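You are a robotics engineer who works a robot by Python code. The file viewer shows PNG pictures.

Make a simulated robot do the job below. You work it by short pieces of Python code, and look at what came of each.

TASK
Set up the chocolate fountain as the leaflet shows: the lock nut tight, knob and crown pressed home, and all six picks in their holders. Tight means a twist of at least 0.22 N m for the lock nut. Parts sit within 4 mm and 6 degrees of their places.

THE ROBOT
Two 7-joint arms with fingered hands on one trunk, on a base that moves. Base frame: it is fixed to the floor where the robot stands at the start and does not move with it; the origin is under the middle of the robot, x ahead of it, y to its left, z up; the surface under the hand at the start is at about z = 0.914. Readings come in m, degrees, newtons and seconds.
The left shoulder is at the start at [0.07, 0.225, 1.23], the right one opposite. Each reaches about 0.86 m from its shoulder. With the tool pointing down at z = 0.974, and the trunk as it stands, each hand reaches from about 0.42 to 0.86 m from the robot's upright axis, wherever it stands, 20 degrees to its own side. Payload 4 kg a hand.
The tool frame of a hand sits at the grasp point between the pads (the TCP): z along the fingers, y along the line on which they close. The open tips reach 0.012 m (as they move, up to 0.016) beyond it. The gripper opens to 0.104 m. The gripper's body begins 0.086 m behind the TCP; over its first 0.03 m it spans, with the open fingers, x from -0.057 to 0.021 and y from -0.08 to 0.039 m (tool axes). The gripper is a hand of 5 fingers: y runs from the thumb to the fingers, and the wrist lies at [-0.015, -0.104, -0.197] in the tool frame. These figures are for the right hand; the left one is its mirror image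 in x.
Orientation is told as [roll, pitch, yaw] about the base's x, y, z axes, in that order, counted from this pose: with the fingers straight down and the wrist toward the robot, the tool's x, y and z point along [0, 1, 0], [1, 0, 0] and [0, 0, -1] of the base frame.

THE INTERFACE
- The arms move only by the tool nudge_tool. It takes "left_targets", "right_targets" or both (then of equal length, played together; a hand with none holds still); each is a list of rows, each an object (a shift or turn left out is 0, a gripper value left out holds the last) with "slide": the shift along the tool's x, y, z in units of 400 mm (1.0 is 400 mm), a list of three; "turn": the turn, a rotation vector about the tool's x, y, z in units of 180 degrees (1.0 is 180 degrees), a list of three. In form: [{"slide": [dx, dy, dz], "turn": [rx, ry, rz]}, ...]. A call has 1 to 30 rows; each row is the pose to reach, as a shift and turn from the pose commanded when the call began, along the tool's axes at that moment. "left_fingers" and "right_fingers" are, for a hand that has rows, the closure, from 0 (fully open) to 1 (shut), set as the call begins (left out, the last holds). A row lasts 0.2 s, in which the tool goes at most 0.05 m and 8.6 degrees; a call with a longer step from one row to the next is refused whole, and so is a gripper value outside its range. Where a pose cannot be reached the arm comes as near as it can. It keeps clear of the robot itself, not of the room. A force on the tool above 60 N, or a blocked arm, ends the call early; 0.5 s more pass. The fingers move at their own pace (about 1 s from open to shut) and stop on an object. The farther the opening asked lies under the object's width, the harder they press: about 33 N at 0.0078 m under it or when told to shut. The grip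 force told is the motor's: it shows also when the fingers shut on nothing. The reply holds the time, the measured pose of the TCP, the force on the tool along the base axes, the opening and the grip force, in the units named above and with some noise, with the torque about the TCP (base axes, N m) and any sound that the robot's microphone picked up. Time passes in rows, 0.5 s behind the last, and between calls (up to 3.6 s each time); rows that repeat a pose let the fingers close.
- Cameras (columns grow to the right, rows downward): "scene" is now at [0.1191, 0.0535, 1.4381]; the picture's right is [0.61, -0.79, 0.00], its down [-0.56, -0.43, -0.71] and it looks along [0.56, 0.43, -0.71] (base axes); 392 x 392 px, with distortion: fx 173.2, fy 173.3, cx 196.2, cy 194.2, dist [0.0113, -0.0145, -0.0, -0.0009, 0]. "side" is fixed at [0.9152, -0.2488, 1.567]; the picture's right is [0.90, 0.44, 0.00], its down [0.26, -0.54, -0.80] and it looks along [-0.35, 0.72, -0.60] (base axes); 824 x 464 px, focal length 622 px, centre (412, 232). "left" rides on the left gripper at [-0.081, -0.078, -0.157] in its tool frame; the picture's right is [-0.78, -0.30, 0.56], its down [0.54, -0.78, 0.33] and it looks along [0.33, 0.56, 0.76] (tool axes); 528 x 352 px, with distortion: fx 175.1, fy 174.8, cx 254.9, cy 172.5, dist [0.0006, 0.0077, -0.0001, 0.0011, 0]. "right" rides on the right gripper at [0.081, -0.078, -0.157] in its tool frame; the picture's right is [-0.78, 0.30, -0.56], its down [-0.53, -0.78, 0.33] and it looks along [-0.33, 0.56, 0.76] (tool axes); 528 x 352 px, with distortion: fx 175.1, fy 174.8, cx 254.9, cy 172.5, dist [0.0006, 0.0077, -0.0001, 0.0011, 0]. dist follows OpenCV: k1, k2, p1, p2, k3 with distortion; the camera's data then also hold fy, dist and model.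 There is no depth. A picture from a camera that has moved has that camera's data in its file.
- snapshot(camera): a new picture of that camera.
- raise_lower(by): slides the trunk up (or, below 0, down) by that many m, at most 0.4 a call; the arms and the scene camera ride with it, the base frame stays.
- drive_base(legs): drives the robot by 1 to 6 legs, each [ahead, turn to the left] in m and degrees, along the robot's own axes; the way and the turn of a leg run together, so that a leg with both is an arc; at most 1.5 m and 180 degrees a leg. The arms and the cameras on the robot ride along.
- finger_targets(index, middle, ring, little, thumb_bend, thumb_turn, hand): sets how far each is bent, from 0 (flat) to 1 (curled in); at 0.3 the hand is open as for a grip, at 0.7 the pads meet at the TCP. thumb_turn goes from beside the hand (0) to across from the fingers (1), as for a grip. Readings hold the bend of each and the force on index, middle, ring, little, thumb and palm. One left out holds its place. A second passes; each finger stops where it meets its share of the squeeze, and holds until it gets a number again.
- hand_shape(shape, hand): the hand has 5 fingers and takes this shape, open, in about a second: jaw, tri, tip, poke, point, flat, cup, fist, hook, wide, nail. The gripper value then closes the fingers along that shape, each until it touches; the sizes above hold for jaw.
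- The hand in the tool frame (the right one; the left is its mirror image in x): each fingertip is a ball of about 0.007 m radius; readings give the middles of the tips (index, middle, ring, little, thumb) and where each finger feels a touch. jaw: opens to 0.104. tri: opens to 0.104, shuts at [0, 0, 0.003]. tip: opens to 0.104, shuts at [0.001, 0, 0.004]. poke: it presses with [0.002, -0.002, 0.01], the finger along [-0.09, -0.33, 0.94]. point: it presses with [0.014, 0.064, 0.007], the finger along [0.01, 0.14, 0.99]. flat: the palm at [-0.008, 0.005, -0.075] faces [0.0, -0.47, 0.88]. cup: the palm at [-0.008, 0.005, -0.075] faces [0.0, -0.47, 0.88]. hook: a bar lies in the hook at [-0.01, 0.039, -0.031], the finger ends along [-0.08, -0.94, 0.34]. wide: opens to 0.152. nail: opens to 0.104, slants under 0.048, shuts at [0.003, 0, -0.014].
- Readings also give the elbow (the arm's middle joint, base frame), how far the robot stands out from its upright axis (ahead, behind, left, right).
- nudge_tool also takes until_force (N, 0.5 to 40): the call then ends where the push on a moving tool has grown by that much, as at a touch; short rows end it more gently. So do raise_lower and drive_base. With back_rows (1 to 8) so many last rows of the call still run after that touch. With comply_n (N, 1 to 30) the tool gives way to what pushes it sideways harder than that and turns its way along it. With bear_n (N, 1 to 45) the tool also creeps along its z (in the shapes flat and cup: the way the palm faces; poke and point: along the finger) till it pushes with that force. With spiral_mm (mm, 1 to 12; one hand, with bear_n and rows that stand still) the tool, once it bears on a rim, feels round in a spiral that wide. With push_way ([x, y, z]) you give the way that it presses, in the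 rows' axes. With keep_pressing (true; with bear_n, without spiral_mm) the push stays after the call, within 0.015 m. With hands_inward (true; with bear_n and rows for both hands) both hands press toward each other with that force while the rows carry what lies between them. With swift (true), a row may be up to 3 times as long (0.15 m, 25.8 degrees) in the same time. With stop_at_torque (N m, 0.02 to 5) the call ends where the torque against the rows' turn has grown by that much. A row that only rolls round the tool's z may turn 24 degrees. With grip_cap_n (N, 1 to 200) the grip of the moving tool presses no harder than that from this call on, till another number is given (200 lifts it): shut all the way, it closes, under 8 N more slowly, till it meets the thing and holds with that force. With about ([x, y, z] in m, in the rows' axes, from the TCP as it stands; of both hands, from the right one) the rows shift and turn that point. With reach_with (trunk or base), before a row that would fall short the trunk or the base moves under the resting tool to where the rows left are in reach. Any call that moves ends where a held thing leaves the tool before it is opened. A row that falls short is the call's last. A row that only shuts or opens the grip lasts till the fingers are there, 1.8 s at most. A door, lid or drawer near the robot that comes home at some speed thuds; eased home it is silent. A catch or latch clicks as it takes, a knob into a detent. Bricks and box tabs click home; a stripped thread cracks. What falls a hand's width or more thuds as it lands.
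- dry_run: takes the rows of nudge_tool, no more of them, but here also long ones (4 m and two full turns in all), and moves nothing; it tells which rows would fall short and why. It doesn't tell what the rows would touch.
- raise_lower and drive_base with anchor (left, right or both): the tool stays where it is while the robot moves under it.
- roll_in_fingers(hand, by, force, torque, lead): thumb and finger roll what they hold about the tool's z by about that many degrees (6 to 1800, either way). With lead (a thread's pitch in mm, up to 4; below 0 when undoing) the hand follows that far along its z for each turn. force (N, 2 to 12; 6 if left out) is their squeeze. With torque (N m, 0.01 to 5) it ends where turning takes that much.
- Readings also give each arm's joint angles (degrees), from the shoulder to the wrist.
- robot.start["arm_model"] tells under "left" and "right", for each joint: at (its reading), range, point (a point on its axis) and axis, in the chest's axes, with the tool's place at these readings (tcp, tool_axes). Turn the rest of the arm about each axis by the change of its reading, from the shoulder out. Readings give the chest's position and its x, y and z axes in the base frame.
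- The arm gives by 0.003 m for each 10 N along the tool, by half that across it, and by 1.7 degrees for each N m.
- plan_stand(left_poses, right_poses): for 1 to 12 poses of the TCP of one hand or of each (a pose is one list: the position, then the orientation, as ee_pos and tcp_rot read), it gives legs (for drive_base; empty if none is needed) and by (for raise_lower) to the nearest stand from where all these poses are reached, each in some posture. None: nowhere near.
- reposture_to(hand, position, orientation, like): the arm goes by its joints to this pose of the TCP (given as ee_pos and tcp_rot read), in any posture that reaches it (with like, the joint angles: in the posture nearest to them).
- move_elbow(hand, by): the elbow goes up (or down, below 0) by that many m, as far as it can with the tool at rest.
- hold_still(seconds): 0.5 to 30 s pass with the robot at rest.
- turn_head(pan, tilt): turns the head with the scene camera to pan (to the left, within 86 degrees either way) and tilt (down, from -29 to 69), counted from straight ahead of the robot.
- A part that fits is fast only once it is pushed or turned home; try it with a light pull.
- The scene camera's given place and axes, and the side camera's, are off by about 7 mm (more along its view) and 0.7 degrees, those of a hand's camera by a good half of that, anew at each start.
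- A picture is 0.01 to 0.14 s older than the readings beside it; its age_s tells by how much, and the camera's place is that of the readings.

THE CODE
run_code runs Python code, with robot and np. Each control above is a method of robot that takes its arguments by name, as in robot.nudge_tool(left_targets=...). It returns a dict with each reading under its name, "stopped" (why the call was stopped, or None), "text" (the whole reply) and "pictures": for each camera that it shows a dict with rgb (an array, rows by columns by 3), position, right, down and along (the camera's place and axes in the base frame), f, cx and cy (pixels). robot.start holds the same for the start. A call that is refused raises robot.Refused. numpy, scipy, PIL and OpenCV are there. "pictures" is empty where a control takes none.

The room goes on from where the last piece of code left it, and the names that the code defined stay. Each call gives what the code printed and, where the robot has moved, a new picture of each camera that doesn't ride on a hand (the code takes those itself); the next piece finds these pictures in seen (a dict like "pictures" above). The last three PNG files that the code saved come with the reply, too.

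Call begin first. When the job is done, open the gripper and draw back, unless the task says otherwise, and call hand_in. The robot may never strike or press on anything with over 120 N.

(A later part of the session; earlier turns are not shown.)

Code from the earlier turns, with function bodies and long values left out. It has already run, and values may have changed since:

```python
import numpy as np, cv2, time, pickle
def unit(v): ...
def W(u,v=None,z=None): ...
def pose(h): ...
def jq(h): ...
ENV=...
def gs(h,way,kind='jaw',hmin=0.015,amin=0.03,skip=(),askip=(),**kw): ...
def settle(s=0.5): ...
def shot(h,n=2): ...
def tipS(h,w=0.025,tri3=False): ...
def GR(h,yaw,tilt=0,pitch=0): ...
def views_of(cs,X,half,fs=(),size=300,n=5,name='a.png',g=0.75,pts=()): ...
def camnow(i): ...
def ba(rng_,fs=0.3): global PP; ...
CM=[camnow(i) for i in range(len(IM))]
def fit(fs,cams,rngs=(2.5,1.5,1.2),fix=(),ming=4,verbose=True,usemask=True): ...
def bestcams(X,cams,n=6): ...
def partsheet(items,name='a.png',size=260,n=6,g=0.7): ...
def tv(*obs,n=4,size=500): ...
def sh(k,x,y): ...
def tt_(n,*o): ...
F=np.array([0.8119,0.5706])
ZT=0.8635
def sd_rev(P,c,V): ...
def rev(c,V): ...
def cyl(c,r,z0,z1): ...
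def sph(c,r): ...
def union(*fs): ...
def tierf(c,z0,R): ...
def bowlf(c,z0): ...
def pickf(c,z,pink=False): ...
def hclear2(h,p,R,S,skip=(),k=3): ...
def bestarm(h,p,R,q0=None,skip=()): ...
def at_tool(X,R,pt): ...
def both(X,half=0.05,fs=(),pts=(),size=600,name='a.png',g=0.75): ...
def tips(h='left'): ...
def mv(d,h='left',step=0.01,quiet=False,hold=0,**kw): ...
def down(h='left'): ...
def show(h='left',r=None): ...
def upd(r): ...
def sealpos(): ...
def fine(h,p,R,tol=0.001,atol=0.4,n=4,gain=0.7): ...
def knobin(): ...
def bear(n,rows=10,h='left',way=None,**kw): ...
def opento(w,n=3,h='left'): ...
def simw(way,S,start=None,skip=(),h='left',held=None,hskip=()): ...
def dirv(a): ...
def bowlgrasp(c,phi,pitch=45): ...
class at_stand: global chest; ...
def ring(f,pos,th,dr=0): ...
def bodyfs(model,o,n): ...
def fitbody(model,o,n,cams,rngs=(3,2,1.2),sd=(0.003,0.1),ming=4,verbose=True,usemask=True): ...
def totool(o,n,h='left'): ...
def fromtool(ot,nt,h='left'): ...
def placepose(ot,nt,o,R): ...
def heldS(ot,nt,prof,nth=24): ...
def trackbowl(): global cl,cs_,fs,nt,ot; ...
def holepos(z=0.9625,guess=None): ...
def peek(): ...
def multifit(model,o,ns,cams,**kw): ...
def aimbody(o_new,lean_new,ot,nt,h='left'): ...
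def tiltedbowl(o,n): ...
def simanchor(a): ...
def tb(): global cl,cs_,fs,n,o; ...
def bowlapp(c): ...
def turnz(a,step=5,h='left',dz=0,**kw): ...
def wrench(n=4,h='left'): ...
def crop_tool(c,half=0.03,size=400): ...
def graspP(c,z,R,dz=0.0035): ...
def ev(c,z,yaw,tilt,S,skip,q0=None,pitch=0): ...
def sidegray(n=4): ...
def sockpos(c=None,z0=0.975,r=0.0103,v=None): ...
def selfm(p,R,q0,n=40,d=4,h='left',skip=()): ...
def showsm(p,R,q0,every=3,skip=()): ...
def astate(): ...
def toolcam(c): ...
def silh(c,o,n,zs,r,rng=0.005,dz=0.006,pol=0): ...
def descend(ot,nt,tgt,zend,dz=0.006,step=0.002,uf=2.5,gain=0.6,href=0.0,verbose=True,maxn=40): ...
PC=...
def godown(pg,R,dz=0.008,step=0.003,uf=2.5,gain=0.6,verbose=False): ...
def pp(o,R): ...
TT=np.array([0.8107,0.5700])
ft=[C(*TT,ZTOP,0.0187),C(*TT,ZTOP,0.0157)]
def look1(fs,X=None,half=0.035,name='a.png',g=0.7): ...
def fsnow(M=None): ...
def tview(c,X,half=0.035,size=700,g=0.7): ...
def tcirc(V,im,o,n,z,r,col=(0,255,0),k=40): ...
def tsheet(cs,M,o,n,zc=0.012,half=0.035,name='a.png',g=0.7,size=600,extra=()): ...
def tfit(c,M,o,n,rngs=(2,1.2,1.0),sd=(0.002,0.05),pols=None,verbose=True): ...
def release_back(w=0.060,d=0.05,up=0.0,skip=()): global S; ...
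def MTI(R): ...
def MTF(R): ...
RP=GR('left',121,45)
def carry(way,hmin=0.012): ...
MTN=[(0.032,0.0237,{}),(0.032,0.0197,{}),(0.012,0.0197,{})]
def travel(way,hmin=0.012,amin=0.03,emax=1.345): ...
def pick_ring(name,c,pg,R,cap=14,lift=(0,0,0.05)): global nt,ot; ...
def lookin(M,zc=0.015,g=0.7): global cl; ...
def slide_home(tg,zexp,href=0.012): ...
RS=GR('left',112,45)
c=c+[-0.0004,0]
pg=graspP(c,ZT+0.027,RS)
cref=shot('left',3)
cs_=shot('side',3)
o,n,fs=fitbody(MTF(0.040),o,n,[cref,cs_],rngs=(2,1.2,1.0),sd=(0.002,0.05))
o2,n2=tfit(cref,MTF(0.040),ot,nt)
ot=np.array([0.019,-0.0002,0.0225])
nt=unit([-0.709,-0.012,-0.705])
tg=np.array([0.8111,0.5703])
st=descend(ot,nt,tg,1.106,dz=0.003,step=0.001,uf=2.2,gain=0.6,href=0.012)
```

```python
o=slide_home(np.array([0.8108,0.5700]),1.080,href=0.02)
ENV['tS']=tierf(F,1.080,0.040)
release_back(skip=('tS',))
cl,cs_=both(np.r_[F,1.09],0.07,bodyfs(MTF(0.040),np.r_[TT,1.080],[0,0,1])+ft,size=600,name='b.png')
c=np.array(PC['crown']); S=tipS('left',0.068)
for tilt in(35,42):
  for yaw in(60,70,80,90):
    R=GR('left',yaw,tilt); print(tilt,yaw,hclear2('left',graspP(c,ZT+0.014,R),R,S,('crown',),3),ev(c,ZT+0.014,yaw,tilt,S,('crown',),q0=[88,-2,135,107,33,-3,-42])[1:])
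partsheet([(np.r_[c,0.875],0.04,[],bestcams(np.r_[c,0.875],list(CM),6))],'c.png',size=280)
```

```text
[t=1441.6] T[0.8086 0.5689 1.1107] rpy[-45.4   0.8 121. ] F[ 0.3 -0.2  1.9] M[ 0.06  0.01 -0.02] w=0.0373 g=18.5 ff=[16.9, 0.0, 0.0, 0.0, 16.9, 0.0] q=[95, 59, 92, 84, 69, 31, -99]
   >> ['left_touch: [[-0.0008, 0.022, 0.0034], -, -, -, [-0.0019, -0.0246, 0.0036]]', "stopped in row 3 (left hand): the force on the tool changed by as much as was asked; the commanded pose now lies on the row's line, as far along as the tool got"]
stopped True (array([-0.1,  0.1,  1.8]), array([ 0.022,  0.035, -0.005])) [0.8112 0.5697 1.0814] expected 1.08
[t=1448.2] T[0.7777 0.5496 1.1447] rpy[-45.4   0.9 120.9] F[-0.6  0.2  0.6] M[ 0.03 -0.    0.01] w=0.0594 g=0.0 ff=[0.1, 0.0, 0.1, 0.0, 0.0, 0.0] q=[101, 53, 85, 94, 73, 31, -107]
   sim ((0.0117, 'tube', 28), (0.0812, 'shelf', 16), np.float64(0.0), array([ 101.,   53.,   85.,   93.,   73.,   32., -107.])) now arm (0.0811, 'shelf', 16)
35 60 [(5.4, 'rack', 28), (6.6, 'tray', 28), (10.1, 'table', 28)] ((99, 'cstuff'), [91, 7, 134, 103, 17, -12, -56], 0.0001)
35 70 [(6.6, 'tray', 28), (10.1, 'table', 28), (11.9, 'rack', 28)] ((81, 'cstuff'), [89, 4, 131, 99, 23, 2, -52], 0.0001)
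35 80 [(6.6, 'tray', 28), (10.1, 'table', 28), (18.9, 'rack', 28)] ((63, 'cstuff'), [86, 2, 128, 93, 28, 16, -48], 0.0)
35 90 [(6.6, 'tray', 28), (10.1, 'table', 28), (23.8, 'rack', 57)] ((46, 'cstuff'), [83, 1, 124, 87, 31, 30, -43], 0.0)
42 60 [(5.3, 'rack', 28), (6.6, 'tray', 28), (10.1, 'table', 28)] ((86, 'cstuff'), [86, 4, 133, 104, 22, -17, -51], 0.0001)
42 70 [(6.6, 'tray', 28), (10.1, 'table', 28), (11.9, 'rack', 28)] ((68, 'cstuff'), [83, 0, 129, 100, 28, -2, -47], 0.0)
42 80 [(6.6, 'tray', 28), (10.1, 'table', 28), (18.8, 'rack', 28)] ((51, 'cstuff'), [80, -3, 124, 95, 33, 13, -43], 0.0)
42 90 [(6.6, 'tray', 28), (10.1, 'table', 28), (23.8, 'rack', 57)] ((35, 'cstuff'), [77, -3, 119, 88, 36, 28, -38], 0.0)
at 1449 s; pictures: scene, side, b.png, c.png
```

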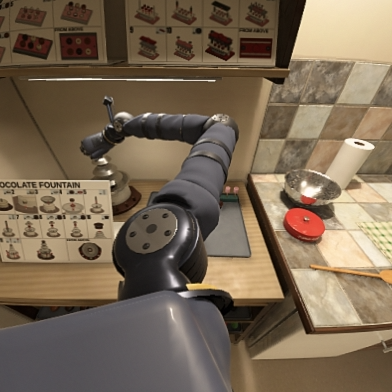

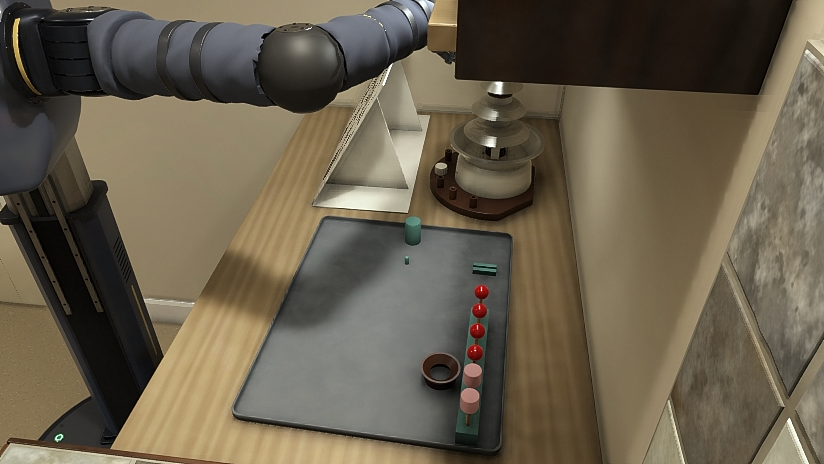

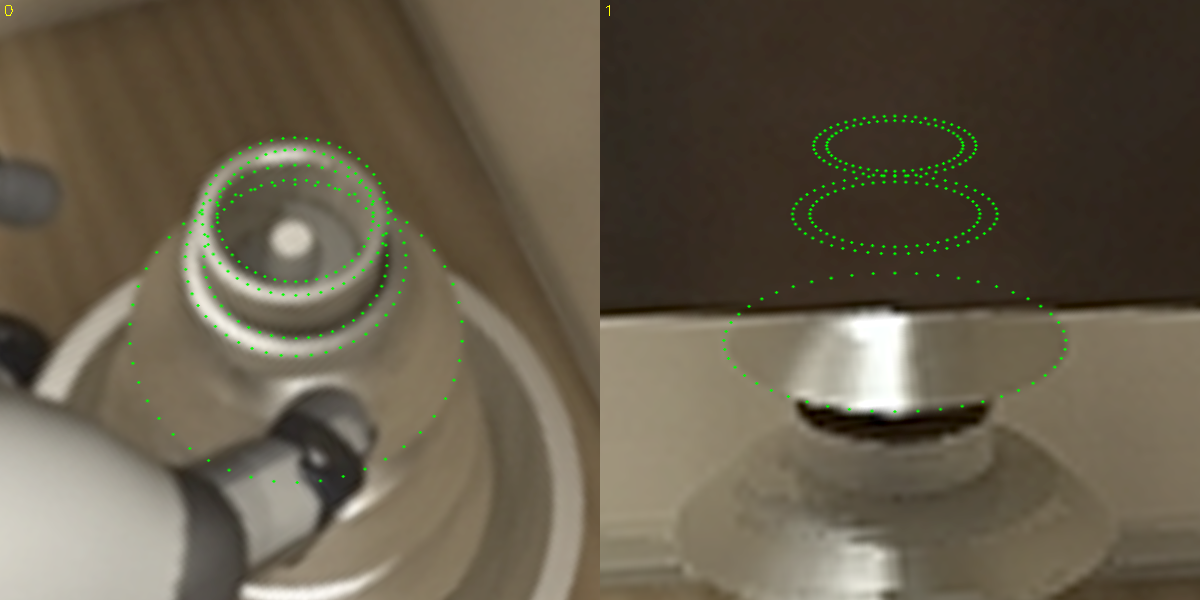

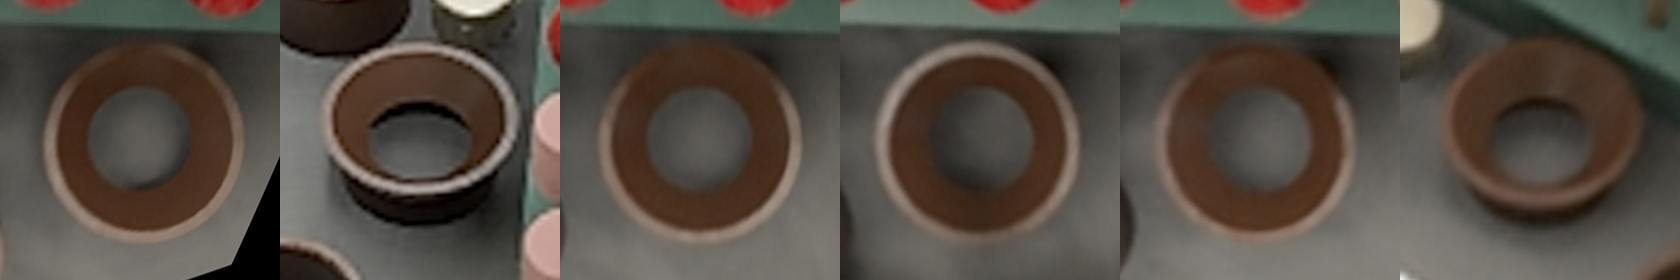

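```python
opento(0.070); S=tipS('left',0.070)
RS=GR('left',78,42); pg=graspP(c,ZT+0.012,RS)
travel([(W(0.735,0.44,1.11),GR('left',118,44)),(W(0.715,0.27,1.02),GR('left',98,42)),(pg+W(-0.015,0.0,0.06),RS)])
if jq('left')[1]<0: upd(robot.move_elbow(hand='left',by=0.03)); astate()
MCR=[(0.021,0.028,{}),(0.021,0.0245,{}),(0.008,0.015,{}),(0.0,0.0233,{})]
cl,cs_=both(np.r_[c,0.875],0.05,bodyfs(MCR,np.r_[c,ZT],[0,0,1]),size=600)
```

```text
[0.735 0.44  1.11 ] hand (0.0326, 'tube', 28) arm (0.0858, 'shelf') obj (9,) err 0.0 [98, 34, 94, 112, 74, 26, -107] min|q6| 26
[0.715 0.27  1.02 ] hand (0.0375, 'leaflet', 43) arm (0.1366, 'shelf') obj (9,) err 0.0002 [97, 12, 114, 123, 107, 12, -134] min|q6| 8
[0.732 0.053 0.938] hand (0.037, 'r3', 28) arm (0.0959, 'cstuff') obj (9,) err 0.0002 [104, 8, 140, 105, 108, -18, -139] min|q6| 1
   stand [  0.038   0.221 -76.4     1.258] elb [ 0.526 -0.     1.297] (0.131, 'shelf', 15) [99, 34, 94, 112, 74, 25, -106]
   stand [  0.038   0.221 -76.4     1.255] elb [ 0.421 -0.084  1.283] (0.1925, 'cstuff', 8) [96, 11, 113, 124, 108, 14, -134]
   stand [  0.038   0.221 -76.4     1.258] elb [ 0.4   -0.088  1.325] (0.0955, 'cstuff', 17) [105, 8, 141, 105, 108, -19, -140]
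[t=1459.4] T[0.7332 0.0513 0.9387] rpy[-41.7  -0.4  78. ] F[ 0.3 -0.2 -0.1] M[-0.01  0.01  0.03] w=0.0699 g=0.0 ff=[0.0, 0.0, 0.1, 0.1, 0.0, 0.0] q=[105, 8, 141, 105, 108, -19, -140]
at 1460 s; pictures: scene, side, a.png
```

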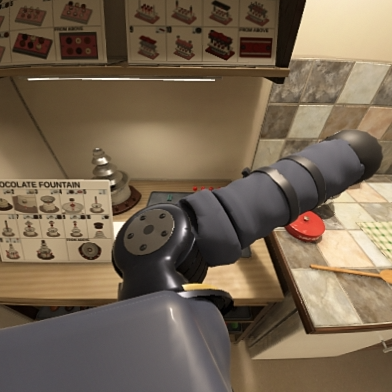

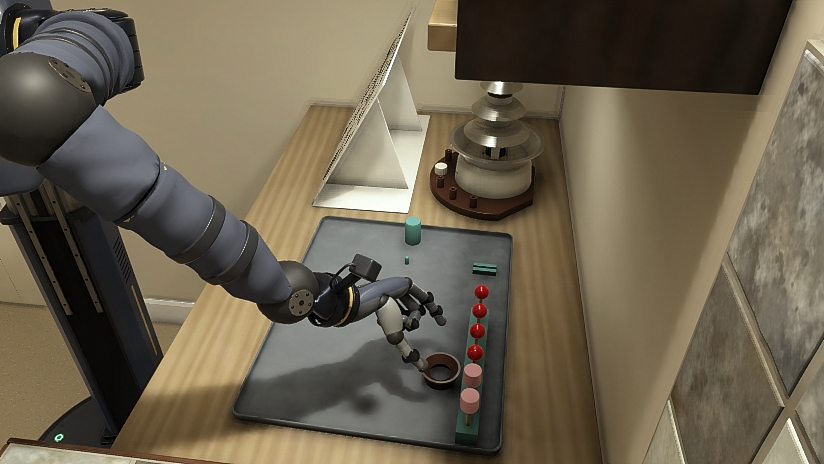

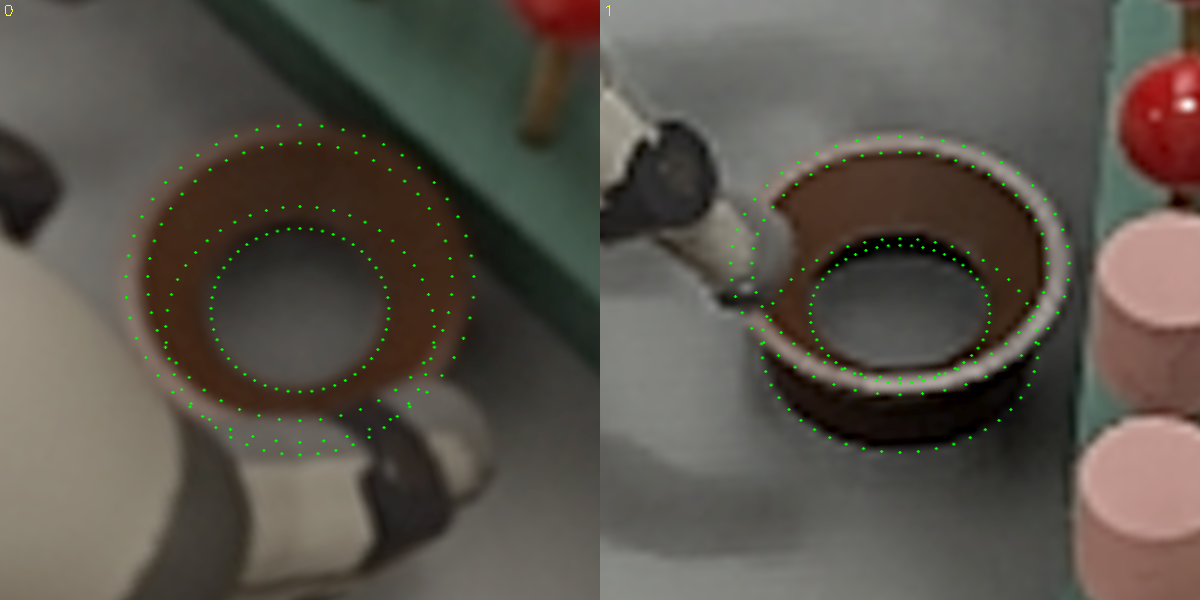

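```python
MCR=[(0.0215,0.028,{}),(0.0215,0.0245,{}),(0.011,0.015,{}),(0.0,0.0222,{})]
pg=graspP(c,ZT+0.0125,RS)
pick_ring('crown',c,pg,RS,cap=14,lift=(-0.02,0.0,0.06))
cref=shot('left',3); cs_=shot('side',3); o,n=fromtool(ot,nt)
o,n,fs=fitbody(MCR[:3],o,n,[cref,cs_],rngs=(2,1.2,1.0),sd=(0.0015,0.05),usemask=False); print(totool(o,n))
o2,n2=tfit(cref,MCR[:3],ot,nt,sd=(0.0007,0.05)); print(o2,n2)
views_of([cref,cs_],o+[0,0,0.012],0.05,bodyfs(MCR,o,n),600,2); astate()
```

```text
end err [ 0.6  0.5 -0.8]
tips mid [0.7495 0.0511 0.8768] [0.7497 0.0523]
[t=1471.2] T[0.7469 0.0522 0.8794] rpy[-41.9   0.2  77.8] F[-0.6  0.7  1. ] M[ 0.03  0.01 -0.02] w=0.038 g=5.7 ff=[7.0, 0.0, 0.0, 0.0, 6.4, 0.0] q=[95, 12, 144, 96, 109, -19, -137]
   >> ['left_touch: [[0.0004, 0.0211, 0.0021], -, -, -, [-0.0009, -0.0251, 0.0005]]']
[0.0086 0.0007 0.0136] [-0.6678 -0.0035 -0.7443]
[t=1474.6] T[0.727  0.0532 0.952 ] rpy[-41.9   0.2  77.8] F[ 0.2 -0.2  0.9] M[-0.02  0.02 -0.01] w=0.0391 g=6.5 ff=[6.7, 0.0, 0.0, 0.0, 6.3, 0.0] q=[107, 6, 140, 108, 108, -18, -139]
   >> ['left_touch: [[-0.0006, 0.0212, 0.002], -, -, -, [-0.0001, -0.0247, 0.0002]]']
body [0.7286 0.0518 0.9366] lean deg (u,v) [-0.5 -0.6] n 215 med 0.19
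(array([ 0.0087, -0.0012,  0.0122]), array([-0.6632, -0.0155, -0.7483]))
body [0.73   0.0516 0.9381] lean deg (u,v) [ 0.4 -0.5] n 116 med 0.11
[ 0.0067 -0.0009  0.0121] [-0.6746 -0.01   -0.7381]
   stand [  0.038   0.221 -76.4     1.258] elb [ 0.394 -0.087  1.34 ] (0.1016, 'cstuff', 17) [107, 6, 140, 108, 108, -18, -139]
at 1476 s; pictures: scene, side, a.png
```

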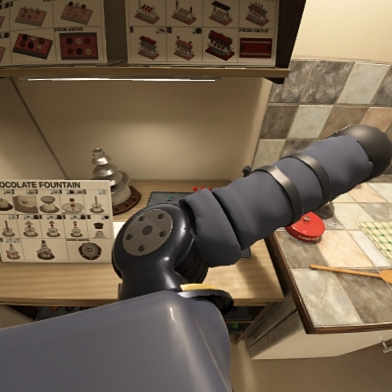

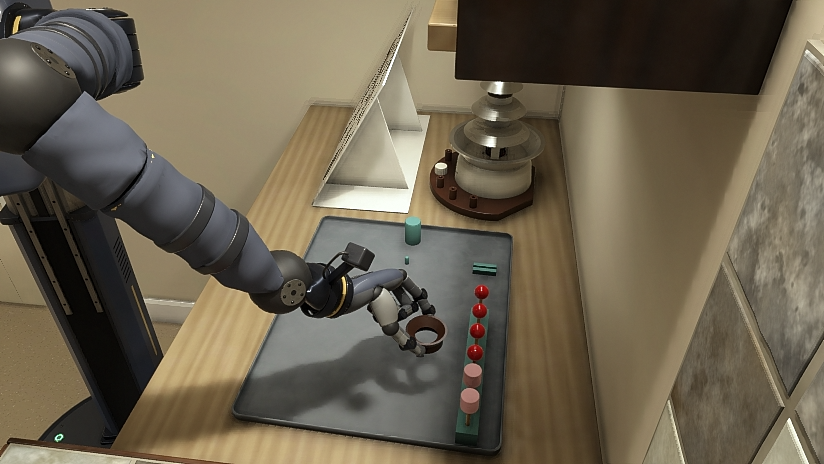

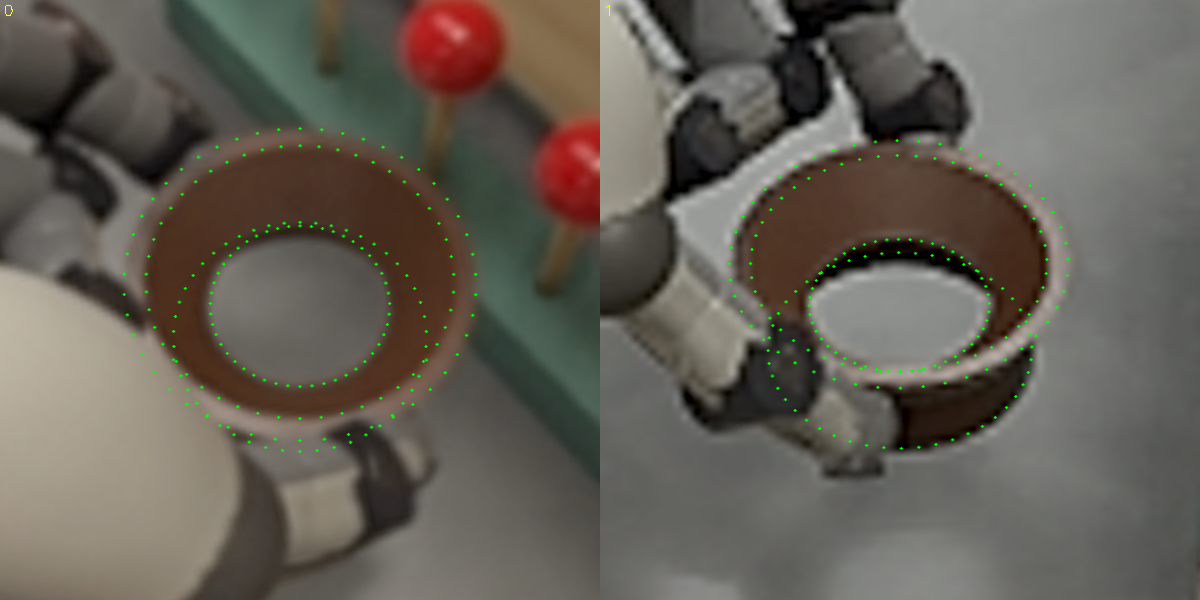

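```python
ot=np.array([0.008,-0.0009,0.0128]); nt=unit([-0.668,-0.008,-0.744])
S=tipS('left',0.046); HS=heldS(ot,nt,[(0.023,0),(0.028,0.0215)])
RP=GR('left',121,42)
carry([pp([0.715,0.17,0.98],GR('left',88,42)),pp([0.715,0.28,1.02],GR('left',102,42)),pp([0.745,0.40,1.10],RP),pp([0.77,0.49,1.142],RP),pp([*TT,1.142],RP)])
tg=np.array([0.8108,0.5700])
descend(ot,nt,tg,1.133,dz=0.003,uf=2.2)
lookin(MCR[:3],zc=0.01,g=0.7)
```

```text
[0.712 0.171 0.995] hand (0.0488, 'r3', 28) arm (0.1115, 'cstuff') obj (0.0367, 'r4') err 0.0001 [99, 2, 122, 121, 103, 5, -127] min|q6| 2
[0.712 0.28  1.035] hand (0.0892, 'r1', 57) arm (0.1781, 'cstuff') obj (0.0699, 'r1') err 0.0001 [117, 20, 118, 123, 98, -7, -134] min|q6| 1
[0.742 0.4   1.115] hand (0.0726, 'shelf', 17) arm (0.0846, 'shelf') obj (0.1108, 'leaflet') err 0.0 [159, 36, 101, 109, 112, -41, -169] min|q6| 11
[0.767 0.49  1.157] hand (0.0303, 'shelf', 17) arm (0.0728, 'shelf') obj (0.0498, 'tube') err 0.0269 [167, 38, 87, 104, 101, -34, -169] min|q6| 34
[0.808 0.57  1.157] hand (0.02, 'tube', 28) arm (0.0628, 'shelf') obj (0.013, 'tube') err 0.0484 [167, 48, 76, 93, 100, -23, -169] min|q6| 23
   stand [  0.038   0.221 -76.4     1.26 ] elb [ 0.374 -0.106  1.304] (0.1732, 'cstuff', 12) [99, 2, 123, 121, 104, 4, -128]
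   stand [  0.038   0.221 -76.4     1.26 ] elb [ 0.453 -0.045  1.368] (0.1867, 'shelf', 10) [113, 18, 117, 123, 107, -3, -141]
   stand [  0.038   0.221 -76.4     1.258] elb [0.496 0.136 1.486] (0.0847, 'shelf', 13) [152, 35, 101, 109, 119, -35, -173]
NOT MOVED ((0.0303, 'shelf', 17), (0.0727, 'shelf', 14), np.float64(0.0268), array([ 167.,   38.,   87.,  105.,  101.,  -34., -169.]))
Traceback (most recent call last):
  File "code207", line 5, in <module>
    carry([pp([0.715,0.17,0.98],GR('left',88,42)),pp([0.715,0.28,1.02],GR('left',102,42)),pp([0.745,0.40,1.10],RP),pp([0.77,0.49,1.142],RP),pp([*TT,1.142],RP)])
    ~~~~~^^^^^^^^^^^^^^^^^^^^^^^^^^^^^^^^^^^^^^^^^^^^^^^^^^^^^^^^^^^^^^^^^^^^^^^^^^^^^^^^^^^^^^^^^^^^^^^^^^^^^^^^^^^^^^^^^^^^^^^^^^^^^^^^^^^^^^^^^^^^^^^^^^^^^^^
  File "code182", line 8, in carry
    settle(); gs('left',[w],S,hmin=hmin,step=0.018,astep=4,quiet=True)
              ~~^^^^^^^^^^^^^^^^^^^^^^^^^^^^^^^^^^^^^^^^^^^^^^^^^^^^^^
RuntimeError: unsafe path
at 1486 s; pictures: scene, side
```

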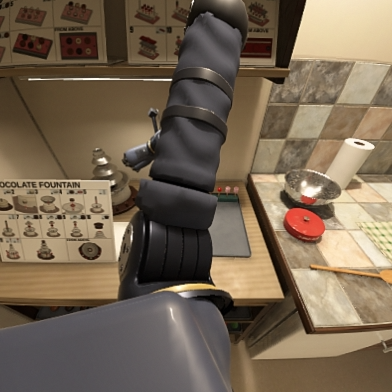

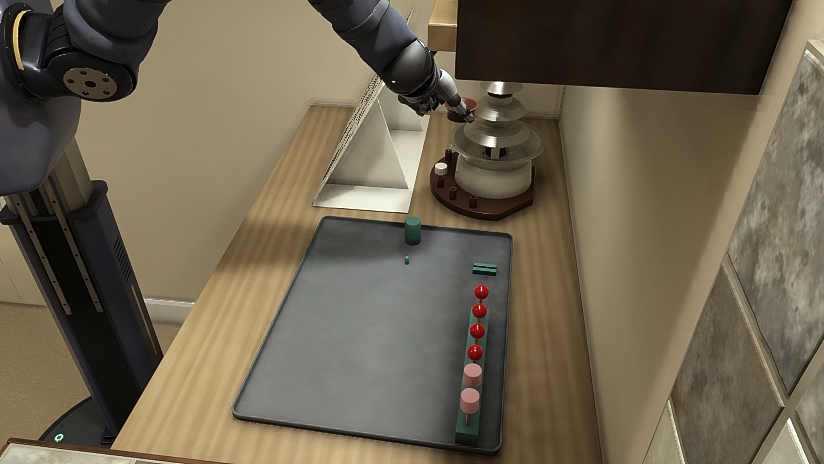

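```python
w=[pp([0.715,0.28,1.02],GR('left',102,42)),pp([0.715,0.17,0.98],GR('left',88,42))]
settle(); simw(w,S,held=HS)
for x in w:
    settle(); gs('left',[x],S,hmin=0.012,step=0.018,astep=4,quiet=True); astate()
show(); showsm(*pose('left'),jq('left'),2)
```

```text
[0.712 0.28  1.035] hand (0.0774, 'leaflet', 44) arm (0.0906, 'shelf') obj (0.113, 'leaflet') err 0.0 [129, 26, 121, 123, 89, -21, -131] min|q6| 21
[0.712 0.171 0.995] hand (0.0879, 'r2', 57) arm (0.1643, 'shelf') obj (0.0661, 'r1') err 0.0002 [122, 20, 136, 121, 81, -25, -121] min|q6| 21
   stand [  0.038   0.221 -76.4     1.258] elb [ 0.461 -0.023  1.401] (0.1761, 'shelf', 10) [120, 21, 119, 124, 92, -11, -130]
   stand [  0.038   0.221 -76.4     1.26 ] elb [ 0.421 -0.061  1.375] (0.1993, 'cstuff', 15) [114, 13, 132, 121, 83, -15, -117]
[t=1491.4] T[0.7129 0.1682 0.9963] rpy[-42.    0.3  87.9] F[-0.4 -0.7  0. ] M[-0.01 -0.02 -0.04] w=0.0384 g=5.8 ff=[6.6, 0.0, 0.1, 0.0, 6.3, 0.0] q=[114, 13, 132, 121, 83, -15, -117]
   >> ['left_touch: [[-0.0003, 0.0214, 0.0021], -, -, -, [-0.0005, -0.0252, 0.0016]]']
   [65, -10, 95, 121, -78, -43, 74] elb [ 0.3  -0.09  1.12] (0.0903, 'cstuff', 8)
   [74, -9, 103, 121, -80, -33, 71] elb [ 0.31 -0.11  1.16] (0.1022, 'cstuff', 8)
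   [83, -6, 110, 121, -83, -23, 68] elb [ 0.33 -0.11  1.21] (0.1239, 'cstuff', 8)
   [92, -2, 117, 121, -84, -13, 64] elb [ 0.35 -0.11  1.26] (0.1509, 'cstuff', 10)
   [99, 1, 122, 121, -82, -5, 58] elb [ 0.37 -0.1   1.3 ] (0.172, 'cstuff', 12)
   [101, 3, 123, 121, -73, -2, 47] elb [ 0.38 -0.1   1.31] (0.1774, 'cstuff', 12)
   [102, 3, 124, 121, -62, -1, 36] elb [ 0.38 -0.1   1.32] (0.179, 'cstuff', 12)
   [102, 4, 124, 121, -50, -1, 24] elb [ 0.38 -0.1   1.32] (0.1797, 'cstuff', 12)
   [102, 4, 124, 121, -39, -1, 13] elb [ 0.38 -0.1   1.32] (0.1801, 'cstuff', 12)
   [102, 4, 124, 121, -28, -1, 1] elb [ 0.38 -0.1   1.32] (0.1804, 'cstuff', 13)
   [102, 4, 124, 121, -17, -1, -10] elb [ 0.38 -0.1   1.32] (0.1806, 'cstuff', 13)
   [103, 4, 124, 121, -5, -1, -21] elb [ 0.38 -0.1   1.32] (0.1808, 'cstuff', 13)
   [103, 4, 124, 121, 6, -1, -33] elb [ 0.38 -0.1   1.32] (0.1809, 'cstuff', 13)
   [103, 4, 125, 121, 17, -1, -44] elb [ 0.38 -0.1   1.32] (0.1811, 'cstuff', 13)
   [103, 4, 125, 121, 29, -1, -55] elb [ 0.38 -0.1   1.32] (0.1813, 'cstuff', 13)
   [103, 4, 125, 121, 40, -1, -67] elb [ 0.38 -0.1   1.32] (0.1815, 'cstuff', 13)
   [103, 4, 125, 121, 51, -1, -78] elb [ 0.38 -0.1   1.32] (0.1819, 'cstuff', 13)
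   [104, 5, 125, 121, 62, -1, -89] elb [ 0.39 -0.1   1.32] (0.1825, 'cstuff', 13)
   [104, 5, 126, 121, 73, -2, -101] elb [ 0.39 -0.09  1.33] (0.1838, 'cstuff', 13)
   [106, 7, 127, 121, 83, -5, -112] elb [ 0.4  -0.09  1.34] (0.1881, 'cstuff', 14)
   [113, 12, 132, 121, 84, -14, -118] elb [ 0.42 -0.06  1.37] (0.1974, 'cstuff', 15)
   [121, 19, 136, 121, 82, -25, -122] elb [ 0.45 -0.03  1.41] (0.1973, 'shelf', 8)
   [128, 27, 139, 121, 80, -36, -125] elb [0.48 0.02 1.43] (0.1735, 'shelf', 8)
   [136, 35, 142, 121, 77, -46, -128] elb [0.51 0.06 1.44] (0.1531, 'shelf', 8)
   [144, 43, 144, 121, 74, -56, -132] elb [0.53 0.11 1.44] (0.1371, 'shelf', 8)
   [152, 51, 144, 121, 70, -66, -136] elb [0.55 0.16 1.43] (0.1242, 'shelf', 7)
   [162, 58, 142, 121, 66, -75, -139] elb [0.56 0.21 1.41] (0.1145, 'shelf', 7)
   [167, 61, 140, 121, 65, -79, -141] elb [0.57 0.23 1.4 ] (0.1123, 'shelf', 7)
at 1491 s; pictures: scene, side
```

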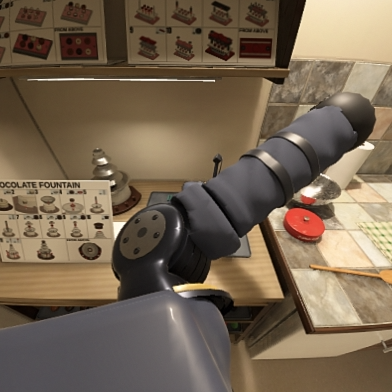

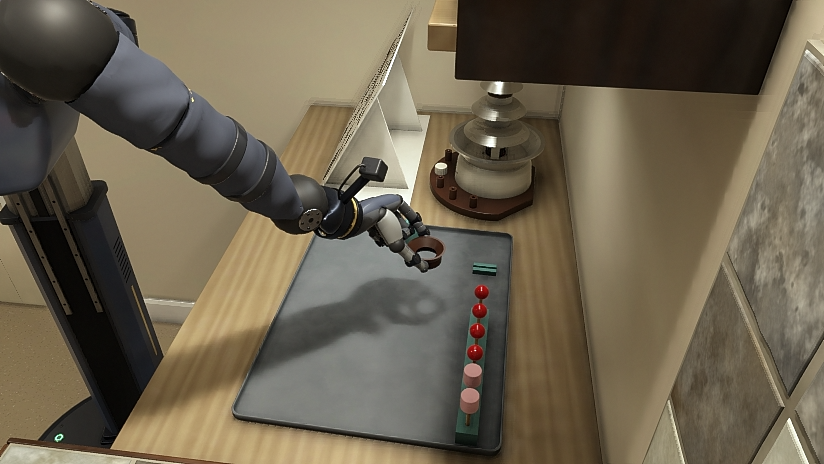

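```python
settle(); gs('left',[pp([0.715,0.17,0.98],GR('left',68,42))],S,hmin=0.012,step=0.018,astep=4,quiet=True); astate()
for i in range(5):
    if jq('left')[4]<30: break
    upd(robot.move_elbow(hand='left',by=-0.03)); astate()
way=[pp([0.715,0.20,0.98],GR('left',90,42)),pp([0.715,0.28,1.02],GR('left',108,42)),pp([0.745,0.40,1.10],RP),pp([0.77,0.49,1.142],RP),pp([*TT,1.142],RP)]
settle(); simw(way,S,held=HS); show()
```

```text
stand [  0.038   0.221 -76.4     1.26 ] elb [0.489 0.017 1.417] (0.1756, 'shelf', 8) [126, 28, 133, 129, 32, -39, -95]
   stand [  0.038   0.221 -76.4     1.259] elb [ 0.468 -0.022  1.391] (0.1965, 'shelf', 8) [119, 22, 131, 129, 25, -35, -81]
[0.712 0.201 0.995] hand (0.0868, 'r1', 57) arm (0.2008, 'shelf') obj (0.0665, 'r1') err 0.0 [106, 10, 126, 123, 50, -6, -80] min|q6| 6
[0.712 0.28  1.035] hand (0.0902, 'r1', 57) arm (0.2055, 'shelf') obj (0.0793, 'r1') err 0.0 [101, 13, 112, 120, 51, 14, -76] min|q6| 1
[0.742 0.4   1.115] hand (0.0726, 'shelf', 17) arm (0.1107, 'shelf') obj (0.1108, 'leaflet') err 0.0 [106, 29, 94, 109, 45, 27, -79] min|q6| 15
[0.767 0.49  1.157] hand (0.0303, 'shelf', 17) arm (0.0613, 'shelf') obj (0.0498, 'tube') err 0.0 [117, 42, 83, 99, 44, 26, -89] min|q6| 26
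[0.808 0.57  1.157] hand (0.02, 'tube', 28) arm (0.0432, 'shelf') obj (0.013, 'tube') err 0.0 [121, 58, 77, 82, 45, 30, -90] min|q6| 27
[t=1495.0] T[0.7132 0.1742 0.9941] rpy[-41.4   0.6  68.3] F[-0.4 -0.5  0.5] M[ 0.   -0.02  0.  ] w=0.0384 g=6.1 ff=[6.4, 0.0, 0.1, 0.0, 6.4, 0.0] q=[119, 22, 131, 129, 25, -35, -81]
   >> ['left_touch: [[-0.0003, 0.0209, 0.0037], -, -, -, [-0.0012, -0.0243, 0.0008]]']
at 1495 s; pictures: scene, side
```

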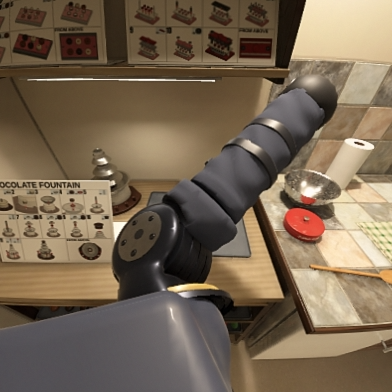

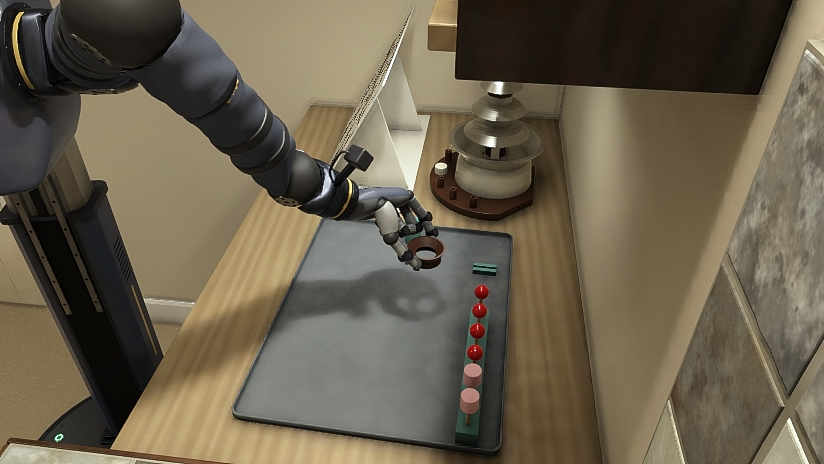

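```python
upd(robot.move_elbow(hand='left',by=-0.04)); astate()
carry(way)
tg=np.array([0.8108,0.5700])
descend(ot,nt,tg,1.133,dz=0.003,uf=2.2)
lookin(MCR[:3],zc=0.01,g=0.7)
```

```text
stand [  0.038   0.221 -76.4     1.262] elb [ 0.438 -0.06   1.354] (0.2078, 'rack', 17) [110, 16, 128, 129, 14, -31, -62]
[0.712 0.201 0.995] hand (0.0868, 'r1', 57) arm (0.1972, 'cstuff') obj (0.0666, 'r1') err 0.0 [104, 9, 125, 122, 28, -5, -57] min|q6| 5
[0.712 0.28  1.035] hand (0.0902, 'r1', 57) arm (0.1961, 'shelf') obj (0.0793, 'r1') err 0.0 [106, 15, 115, 120, 29, 10, -56] min|q6| 1
[0.742 0.4   1.115] hand (0.0726, 'shelf', 17) arm (0.1032, 'shelf') obj (0.1108, 'leaflet') err 0.0 [115, 30, 96, 109, 24, 22, -62] min|q6| 11
[0.767 0.49  1.157] hand (0.0303, 'shelf', 17) arm (0.0561, 'shelf') obj (0.0498, 'tube') err 0.0 [127, 42, 84, 99, 21, 21, -71] min|q6| 21
[0.808 0.57  1.157] hand (0.02, 'tube', 28) arm (0.0336, 'shelf') obj (0.013, 'tube') err 0.0 [135, 56, 75, 82, 22, 25, -74] min|q6| 22
   stand [  0.038   0.221 -76.4     1.262] elb [ 0.412 -0.084  1.327] (0.198, 'cstuff', 12) [104, 9, 125, 123, 27, -5, -56]
   stand [  0.038   0.221 -76.4     1.261] elb [ 0.438 -0.066  1.34 ] (0.1957, 'shelf', 12) [106, 15, 115, 120, 27, 10, -54]
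   stand [  0.038   0.221 -76.4     1.257] elb [ 0.506 -0.018  1.3  ] (0.1116, 'shelf', 17) [99, 29, 93, 109, 56, 32, -87]
   stand [  0.038   0.221 -76.4     1.257] elb [0.551 0.055 1.337] (0.0667, 'shelf', 16) [110, 43, 83, 100, 55, 30, -96]
   stand [  0.038   0.221 -76.4     1.261] elb [0.589 0.139 1.319] (0.0499, 'shelf', 14) [111, 59, 79, 81, 57, 34, -97]
[t=1508.7] T[0.8079 0.5721 1.1567] rpy[-41.9   0.4 120.9] F[-0.4 -0.1 -0.4] M[ 0.01 -0.    0.01] w=0.0384 g=6.5 ff=[6.5, 0.0, 0.0, 0.0, 6.2, 0.0] q=[111, 59, 79, 81, 57, 34, -97]
   >> ['left_touch: [[0.0007, 0.0207, 0.002], -, -, -, [-0.0012, -0.0235, 0.0008]]']
  o [0.8105 0.5723 1.1421] e [ 0.3 -2.3] F [ 1.  -0.  -0.5] M [-0.03  0.    0.01] 0.0384
  o [0.81   0.5702 1.1385] e [ 0.8 -0.2] F [-0.5  0.2 -0.8] M [-0.02  0.02 -0.03] 0.0384
  o [0.8112 0.5686 1.1375] e [-0.4  1.4] F [ 0.2 -0.7 -0.2] M [ 0.01 -0.01 -0.02] 0.0384
  o [0.8105 0.5698 1.134 ] e [0.3 0.2] F [ 0.2  0.8 -0.4] M [-0.02 -0.    0.02] 0.0384
  o [0.8107 0.5697 1.1338] e [0.1 0.3] F [ 0.6 -0.4 -0.9] M [-0.01 -0.01  0.  ] 0.0384
  o [0.8107 0.57   1.1311] e [0.1 0. ] F [-0.1  0.1 -0.8] M [-0.    0.02 -0.01] 0.0384
[0.8108 0.5699 1.1311] [ 0.0008 -0.0007  1.    ]
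at 1516 s; pictures: scene, side, a.png
```

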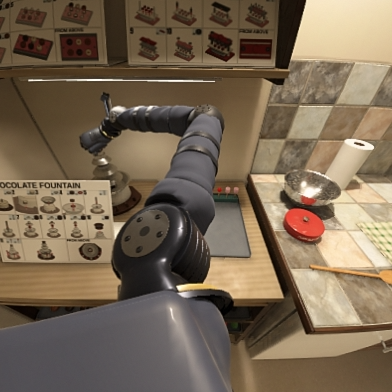

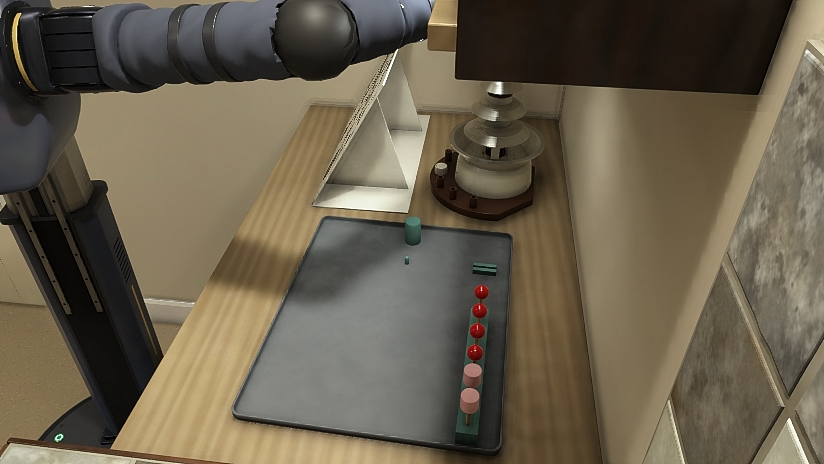

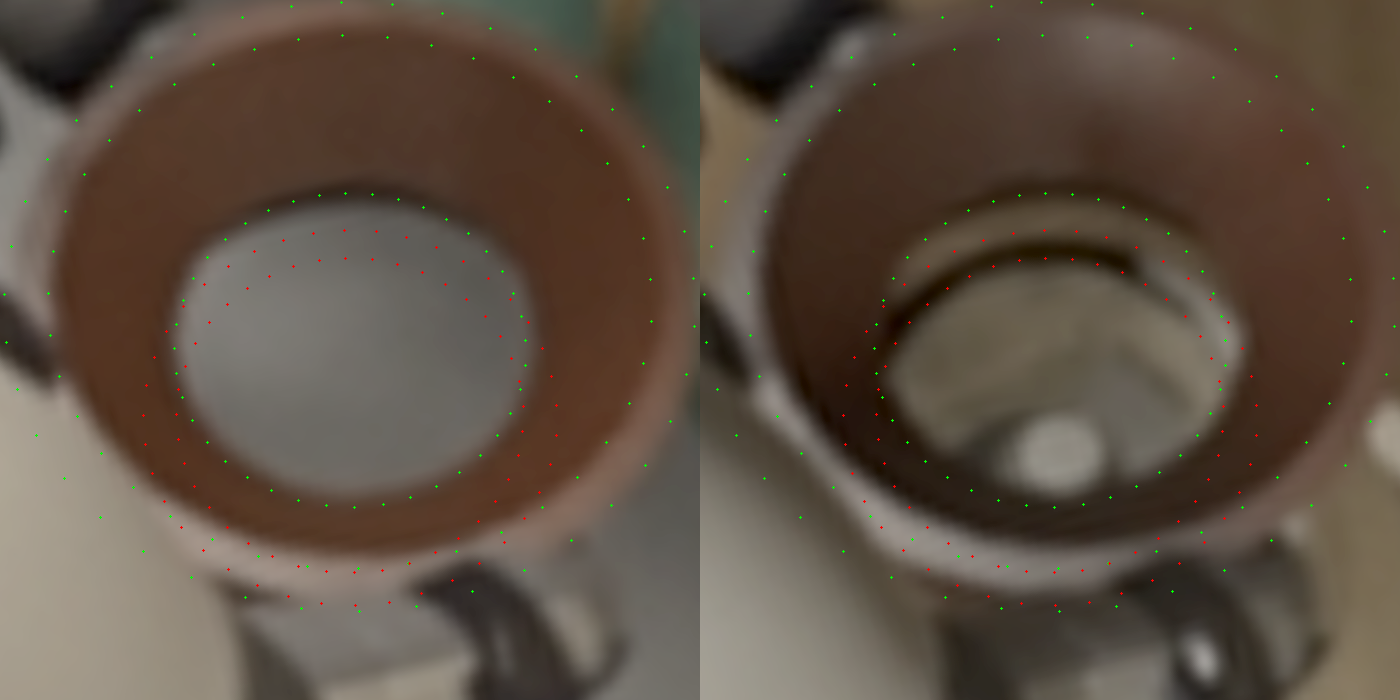

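```python
tg=np.array([0.8101,0.5692])
mv([-0.0006,-0.0006,0],quiet=True)
st=descend(ot,nt,tg,1.116,dz=0.003,step=0.001,uf=2.2,gain=0.6)
print(st,wrench(3)); lookin(MCR[:3],zc=0.01,g=0.7)
```

```text
o [0.8102 0.5702 1.1314] e [-0.1 -1. ] F [-0.4  0.   0. ] M [-0.03  0.02  0.02] 0.0384
  o [0.8118 0.5693 1.1286] e [-1.7 -0.1] F [ 0.1 -0.1  0.5] M [ 0.02 -0.02  0.01] 0.0384
  o [0.8097 0.5683 1.1266] e [0.4 0.9] F [0.  0.9 0.6] M [0.02 0.05 0.05] 0.0384
  o [0.8098 0.5695 1.1215] e [ 0.3 -0.3] F [ 1.5  0.1 -0.1] M [ 0.03 -0.03  0.02] 0.0384
  o [0.8106 0.5699 1.1177] e [-0.5 -0.7] F [-0.2  0.4  1. ] M [-0.01  0.01  0.  ] 0.0384
  o [0.809  0.5698 1.1178] e [ 1.1 -0.6] F [ 0.1 -1.  -0.6] M [-0.03 -0.01 -0.01] 0.0384
  o [0.8097 0.5686 1.1152] e [0.4 0.6] F [0.  0.  0.1] M [ 0.03 -0.    0.01] 0.0375
False (array([ 0.6,  0. , -0.5]), array([0.022, 0.024, 0.   ]))
[0.8097 0.5686 1.1152] [0.0023 0.0002 1.    ]
at 1527 s; pictures: scene, side, a.png
```

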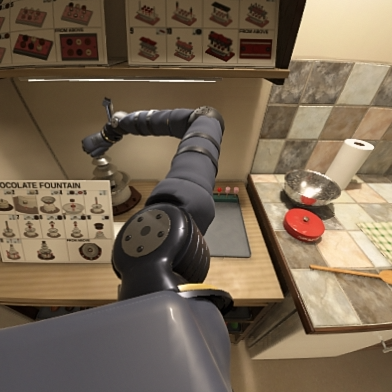

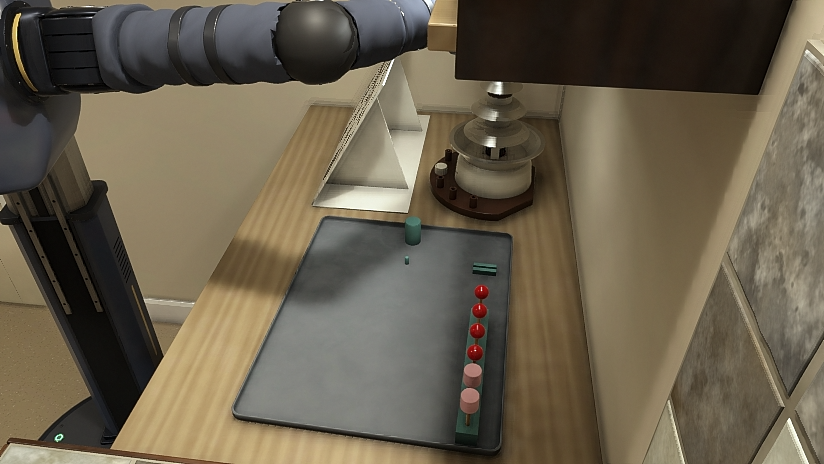

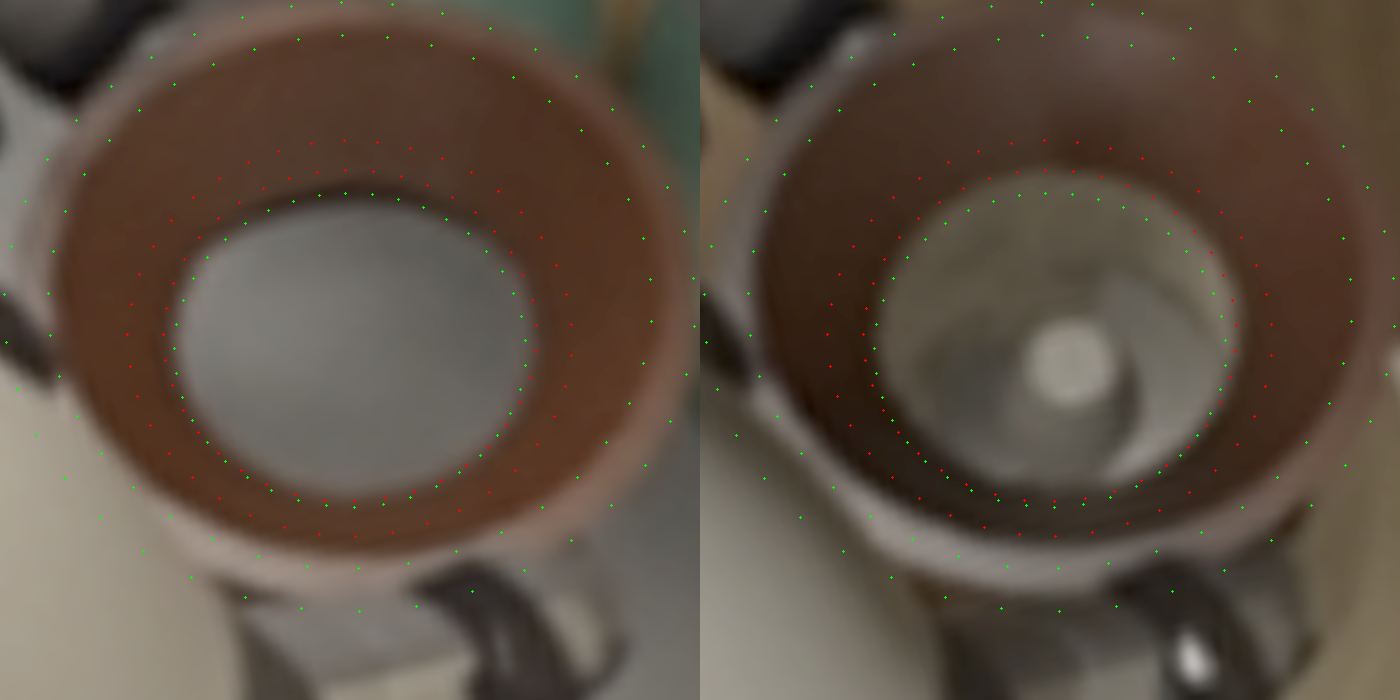

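```python
r=mv([0.0004,0.0006,-0.005],step=0.0008,until_force=3.0)
print(wrench(3),fromtool(ot,nt)); show()
cl=shot('left',4); o,n=fromtool(ot,nt)
tsheet([cref,cl],MCR,ot,nt,zc=0.005,size=700,half=0.05,g=0.7)
```

```text
!! 1528.9 heard: snap
[t=1528.9] T[0.8076 0.5676 1.1308] rpy[-42.    0.4 121. ] F[0.3 0.9 1.2] M[0.08 0.02 0.01] w=0.0379 g=10.3 ff=[9.7, 0.0, 0.0, 0.1, 9.6, 0.0] q=[109, 59, 84, 82, 56, 31, -94]
   >> ['left_touch: [[0.0004, 0.0215, 0.0035], -, -, -, [-0.0008, -0.0239, 0.0024]]', 'heard: snap', "stopped in row 6 (left hand): the force on the tool changed by as much as was asked; the commanded pose now lies on the row's line, as far along as the tool got"]
(array([0.3, 1. , 0.8]), array([-0.014,  0.001,  0.007])) (array([0.8106, 0.568 , 1.1156]), array([0.0023, 0.0002, 1.    ]))
[t=1530.4] T[0.8079 0.5675 1.1305] rpy[-41.8   0.4 120.9] F[0.8 1.  0.6] M[-0.02 -0.03  0.01] w=0.0381 g=6.0 ff=[6.0, 0.0, 0.1, 0.1, 5.9, 0.0] q=[109, 59, 84, 82, 56, 31, -94]
   >> ['left_touch: [[-0.002, 0.0211, 0.0026], -, -, -, [-0.0006, -0.0238, 0.0022]]']
at 1531 s; pictures: scene, side, a.png
```

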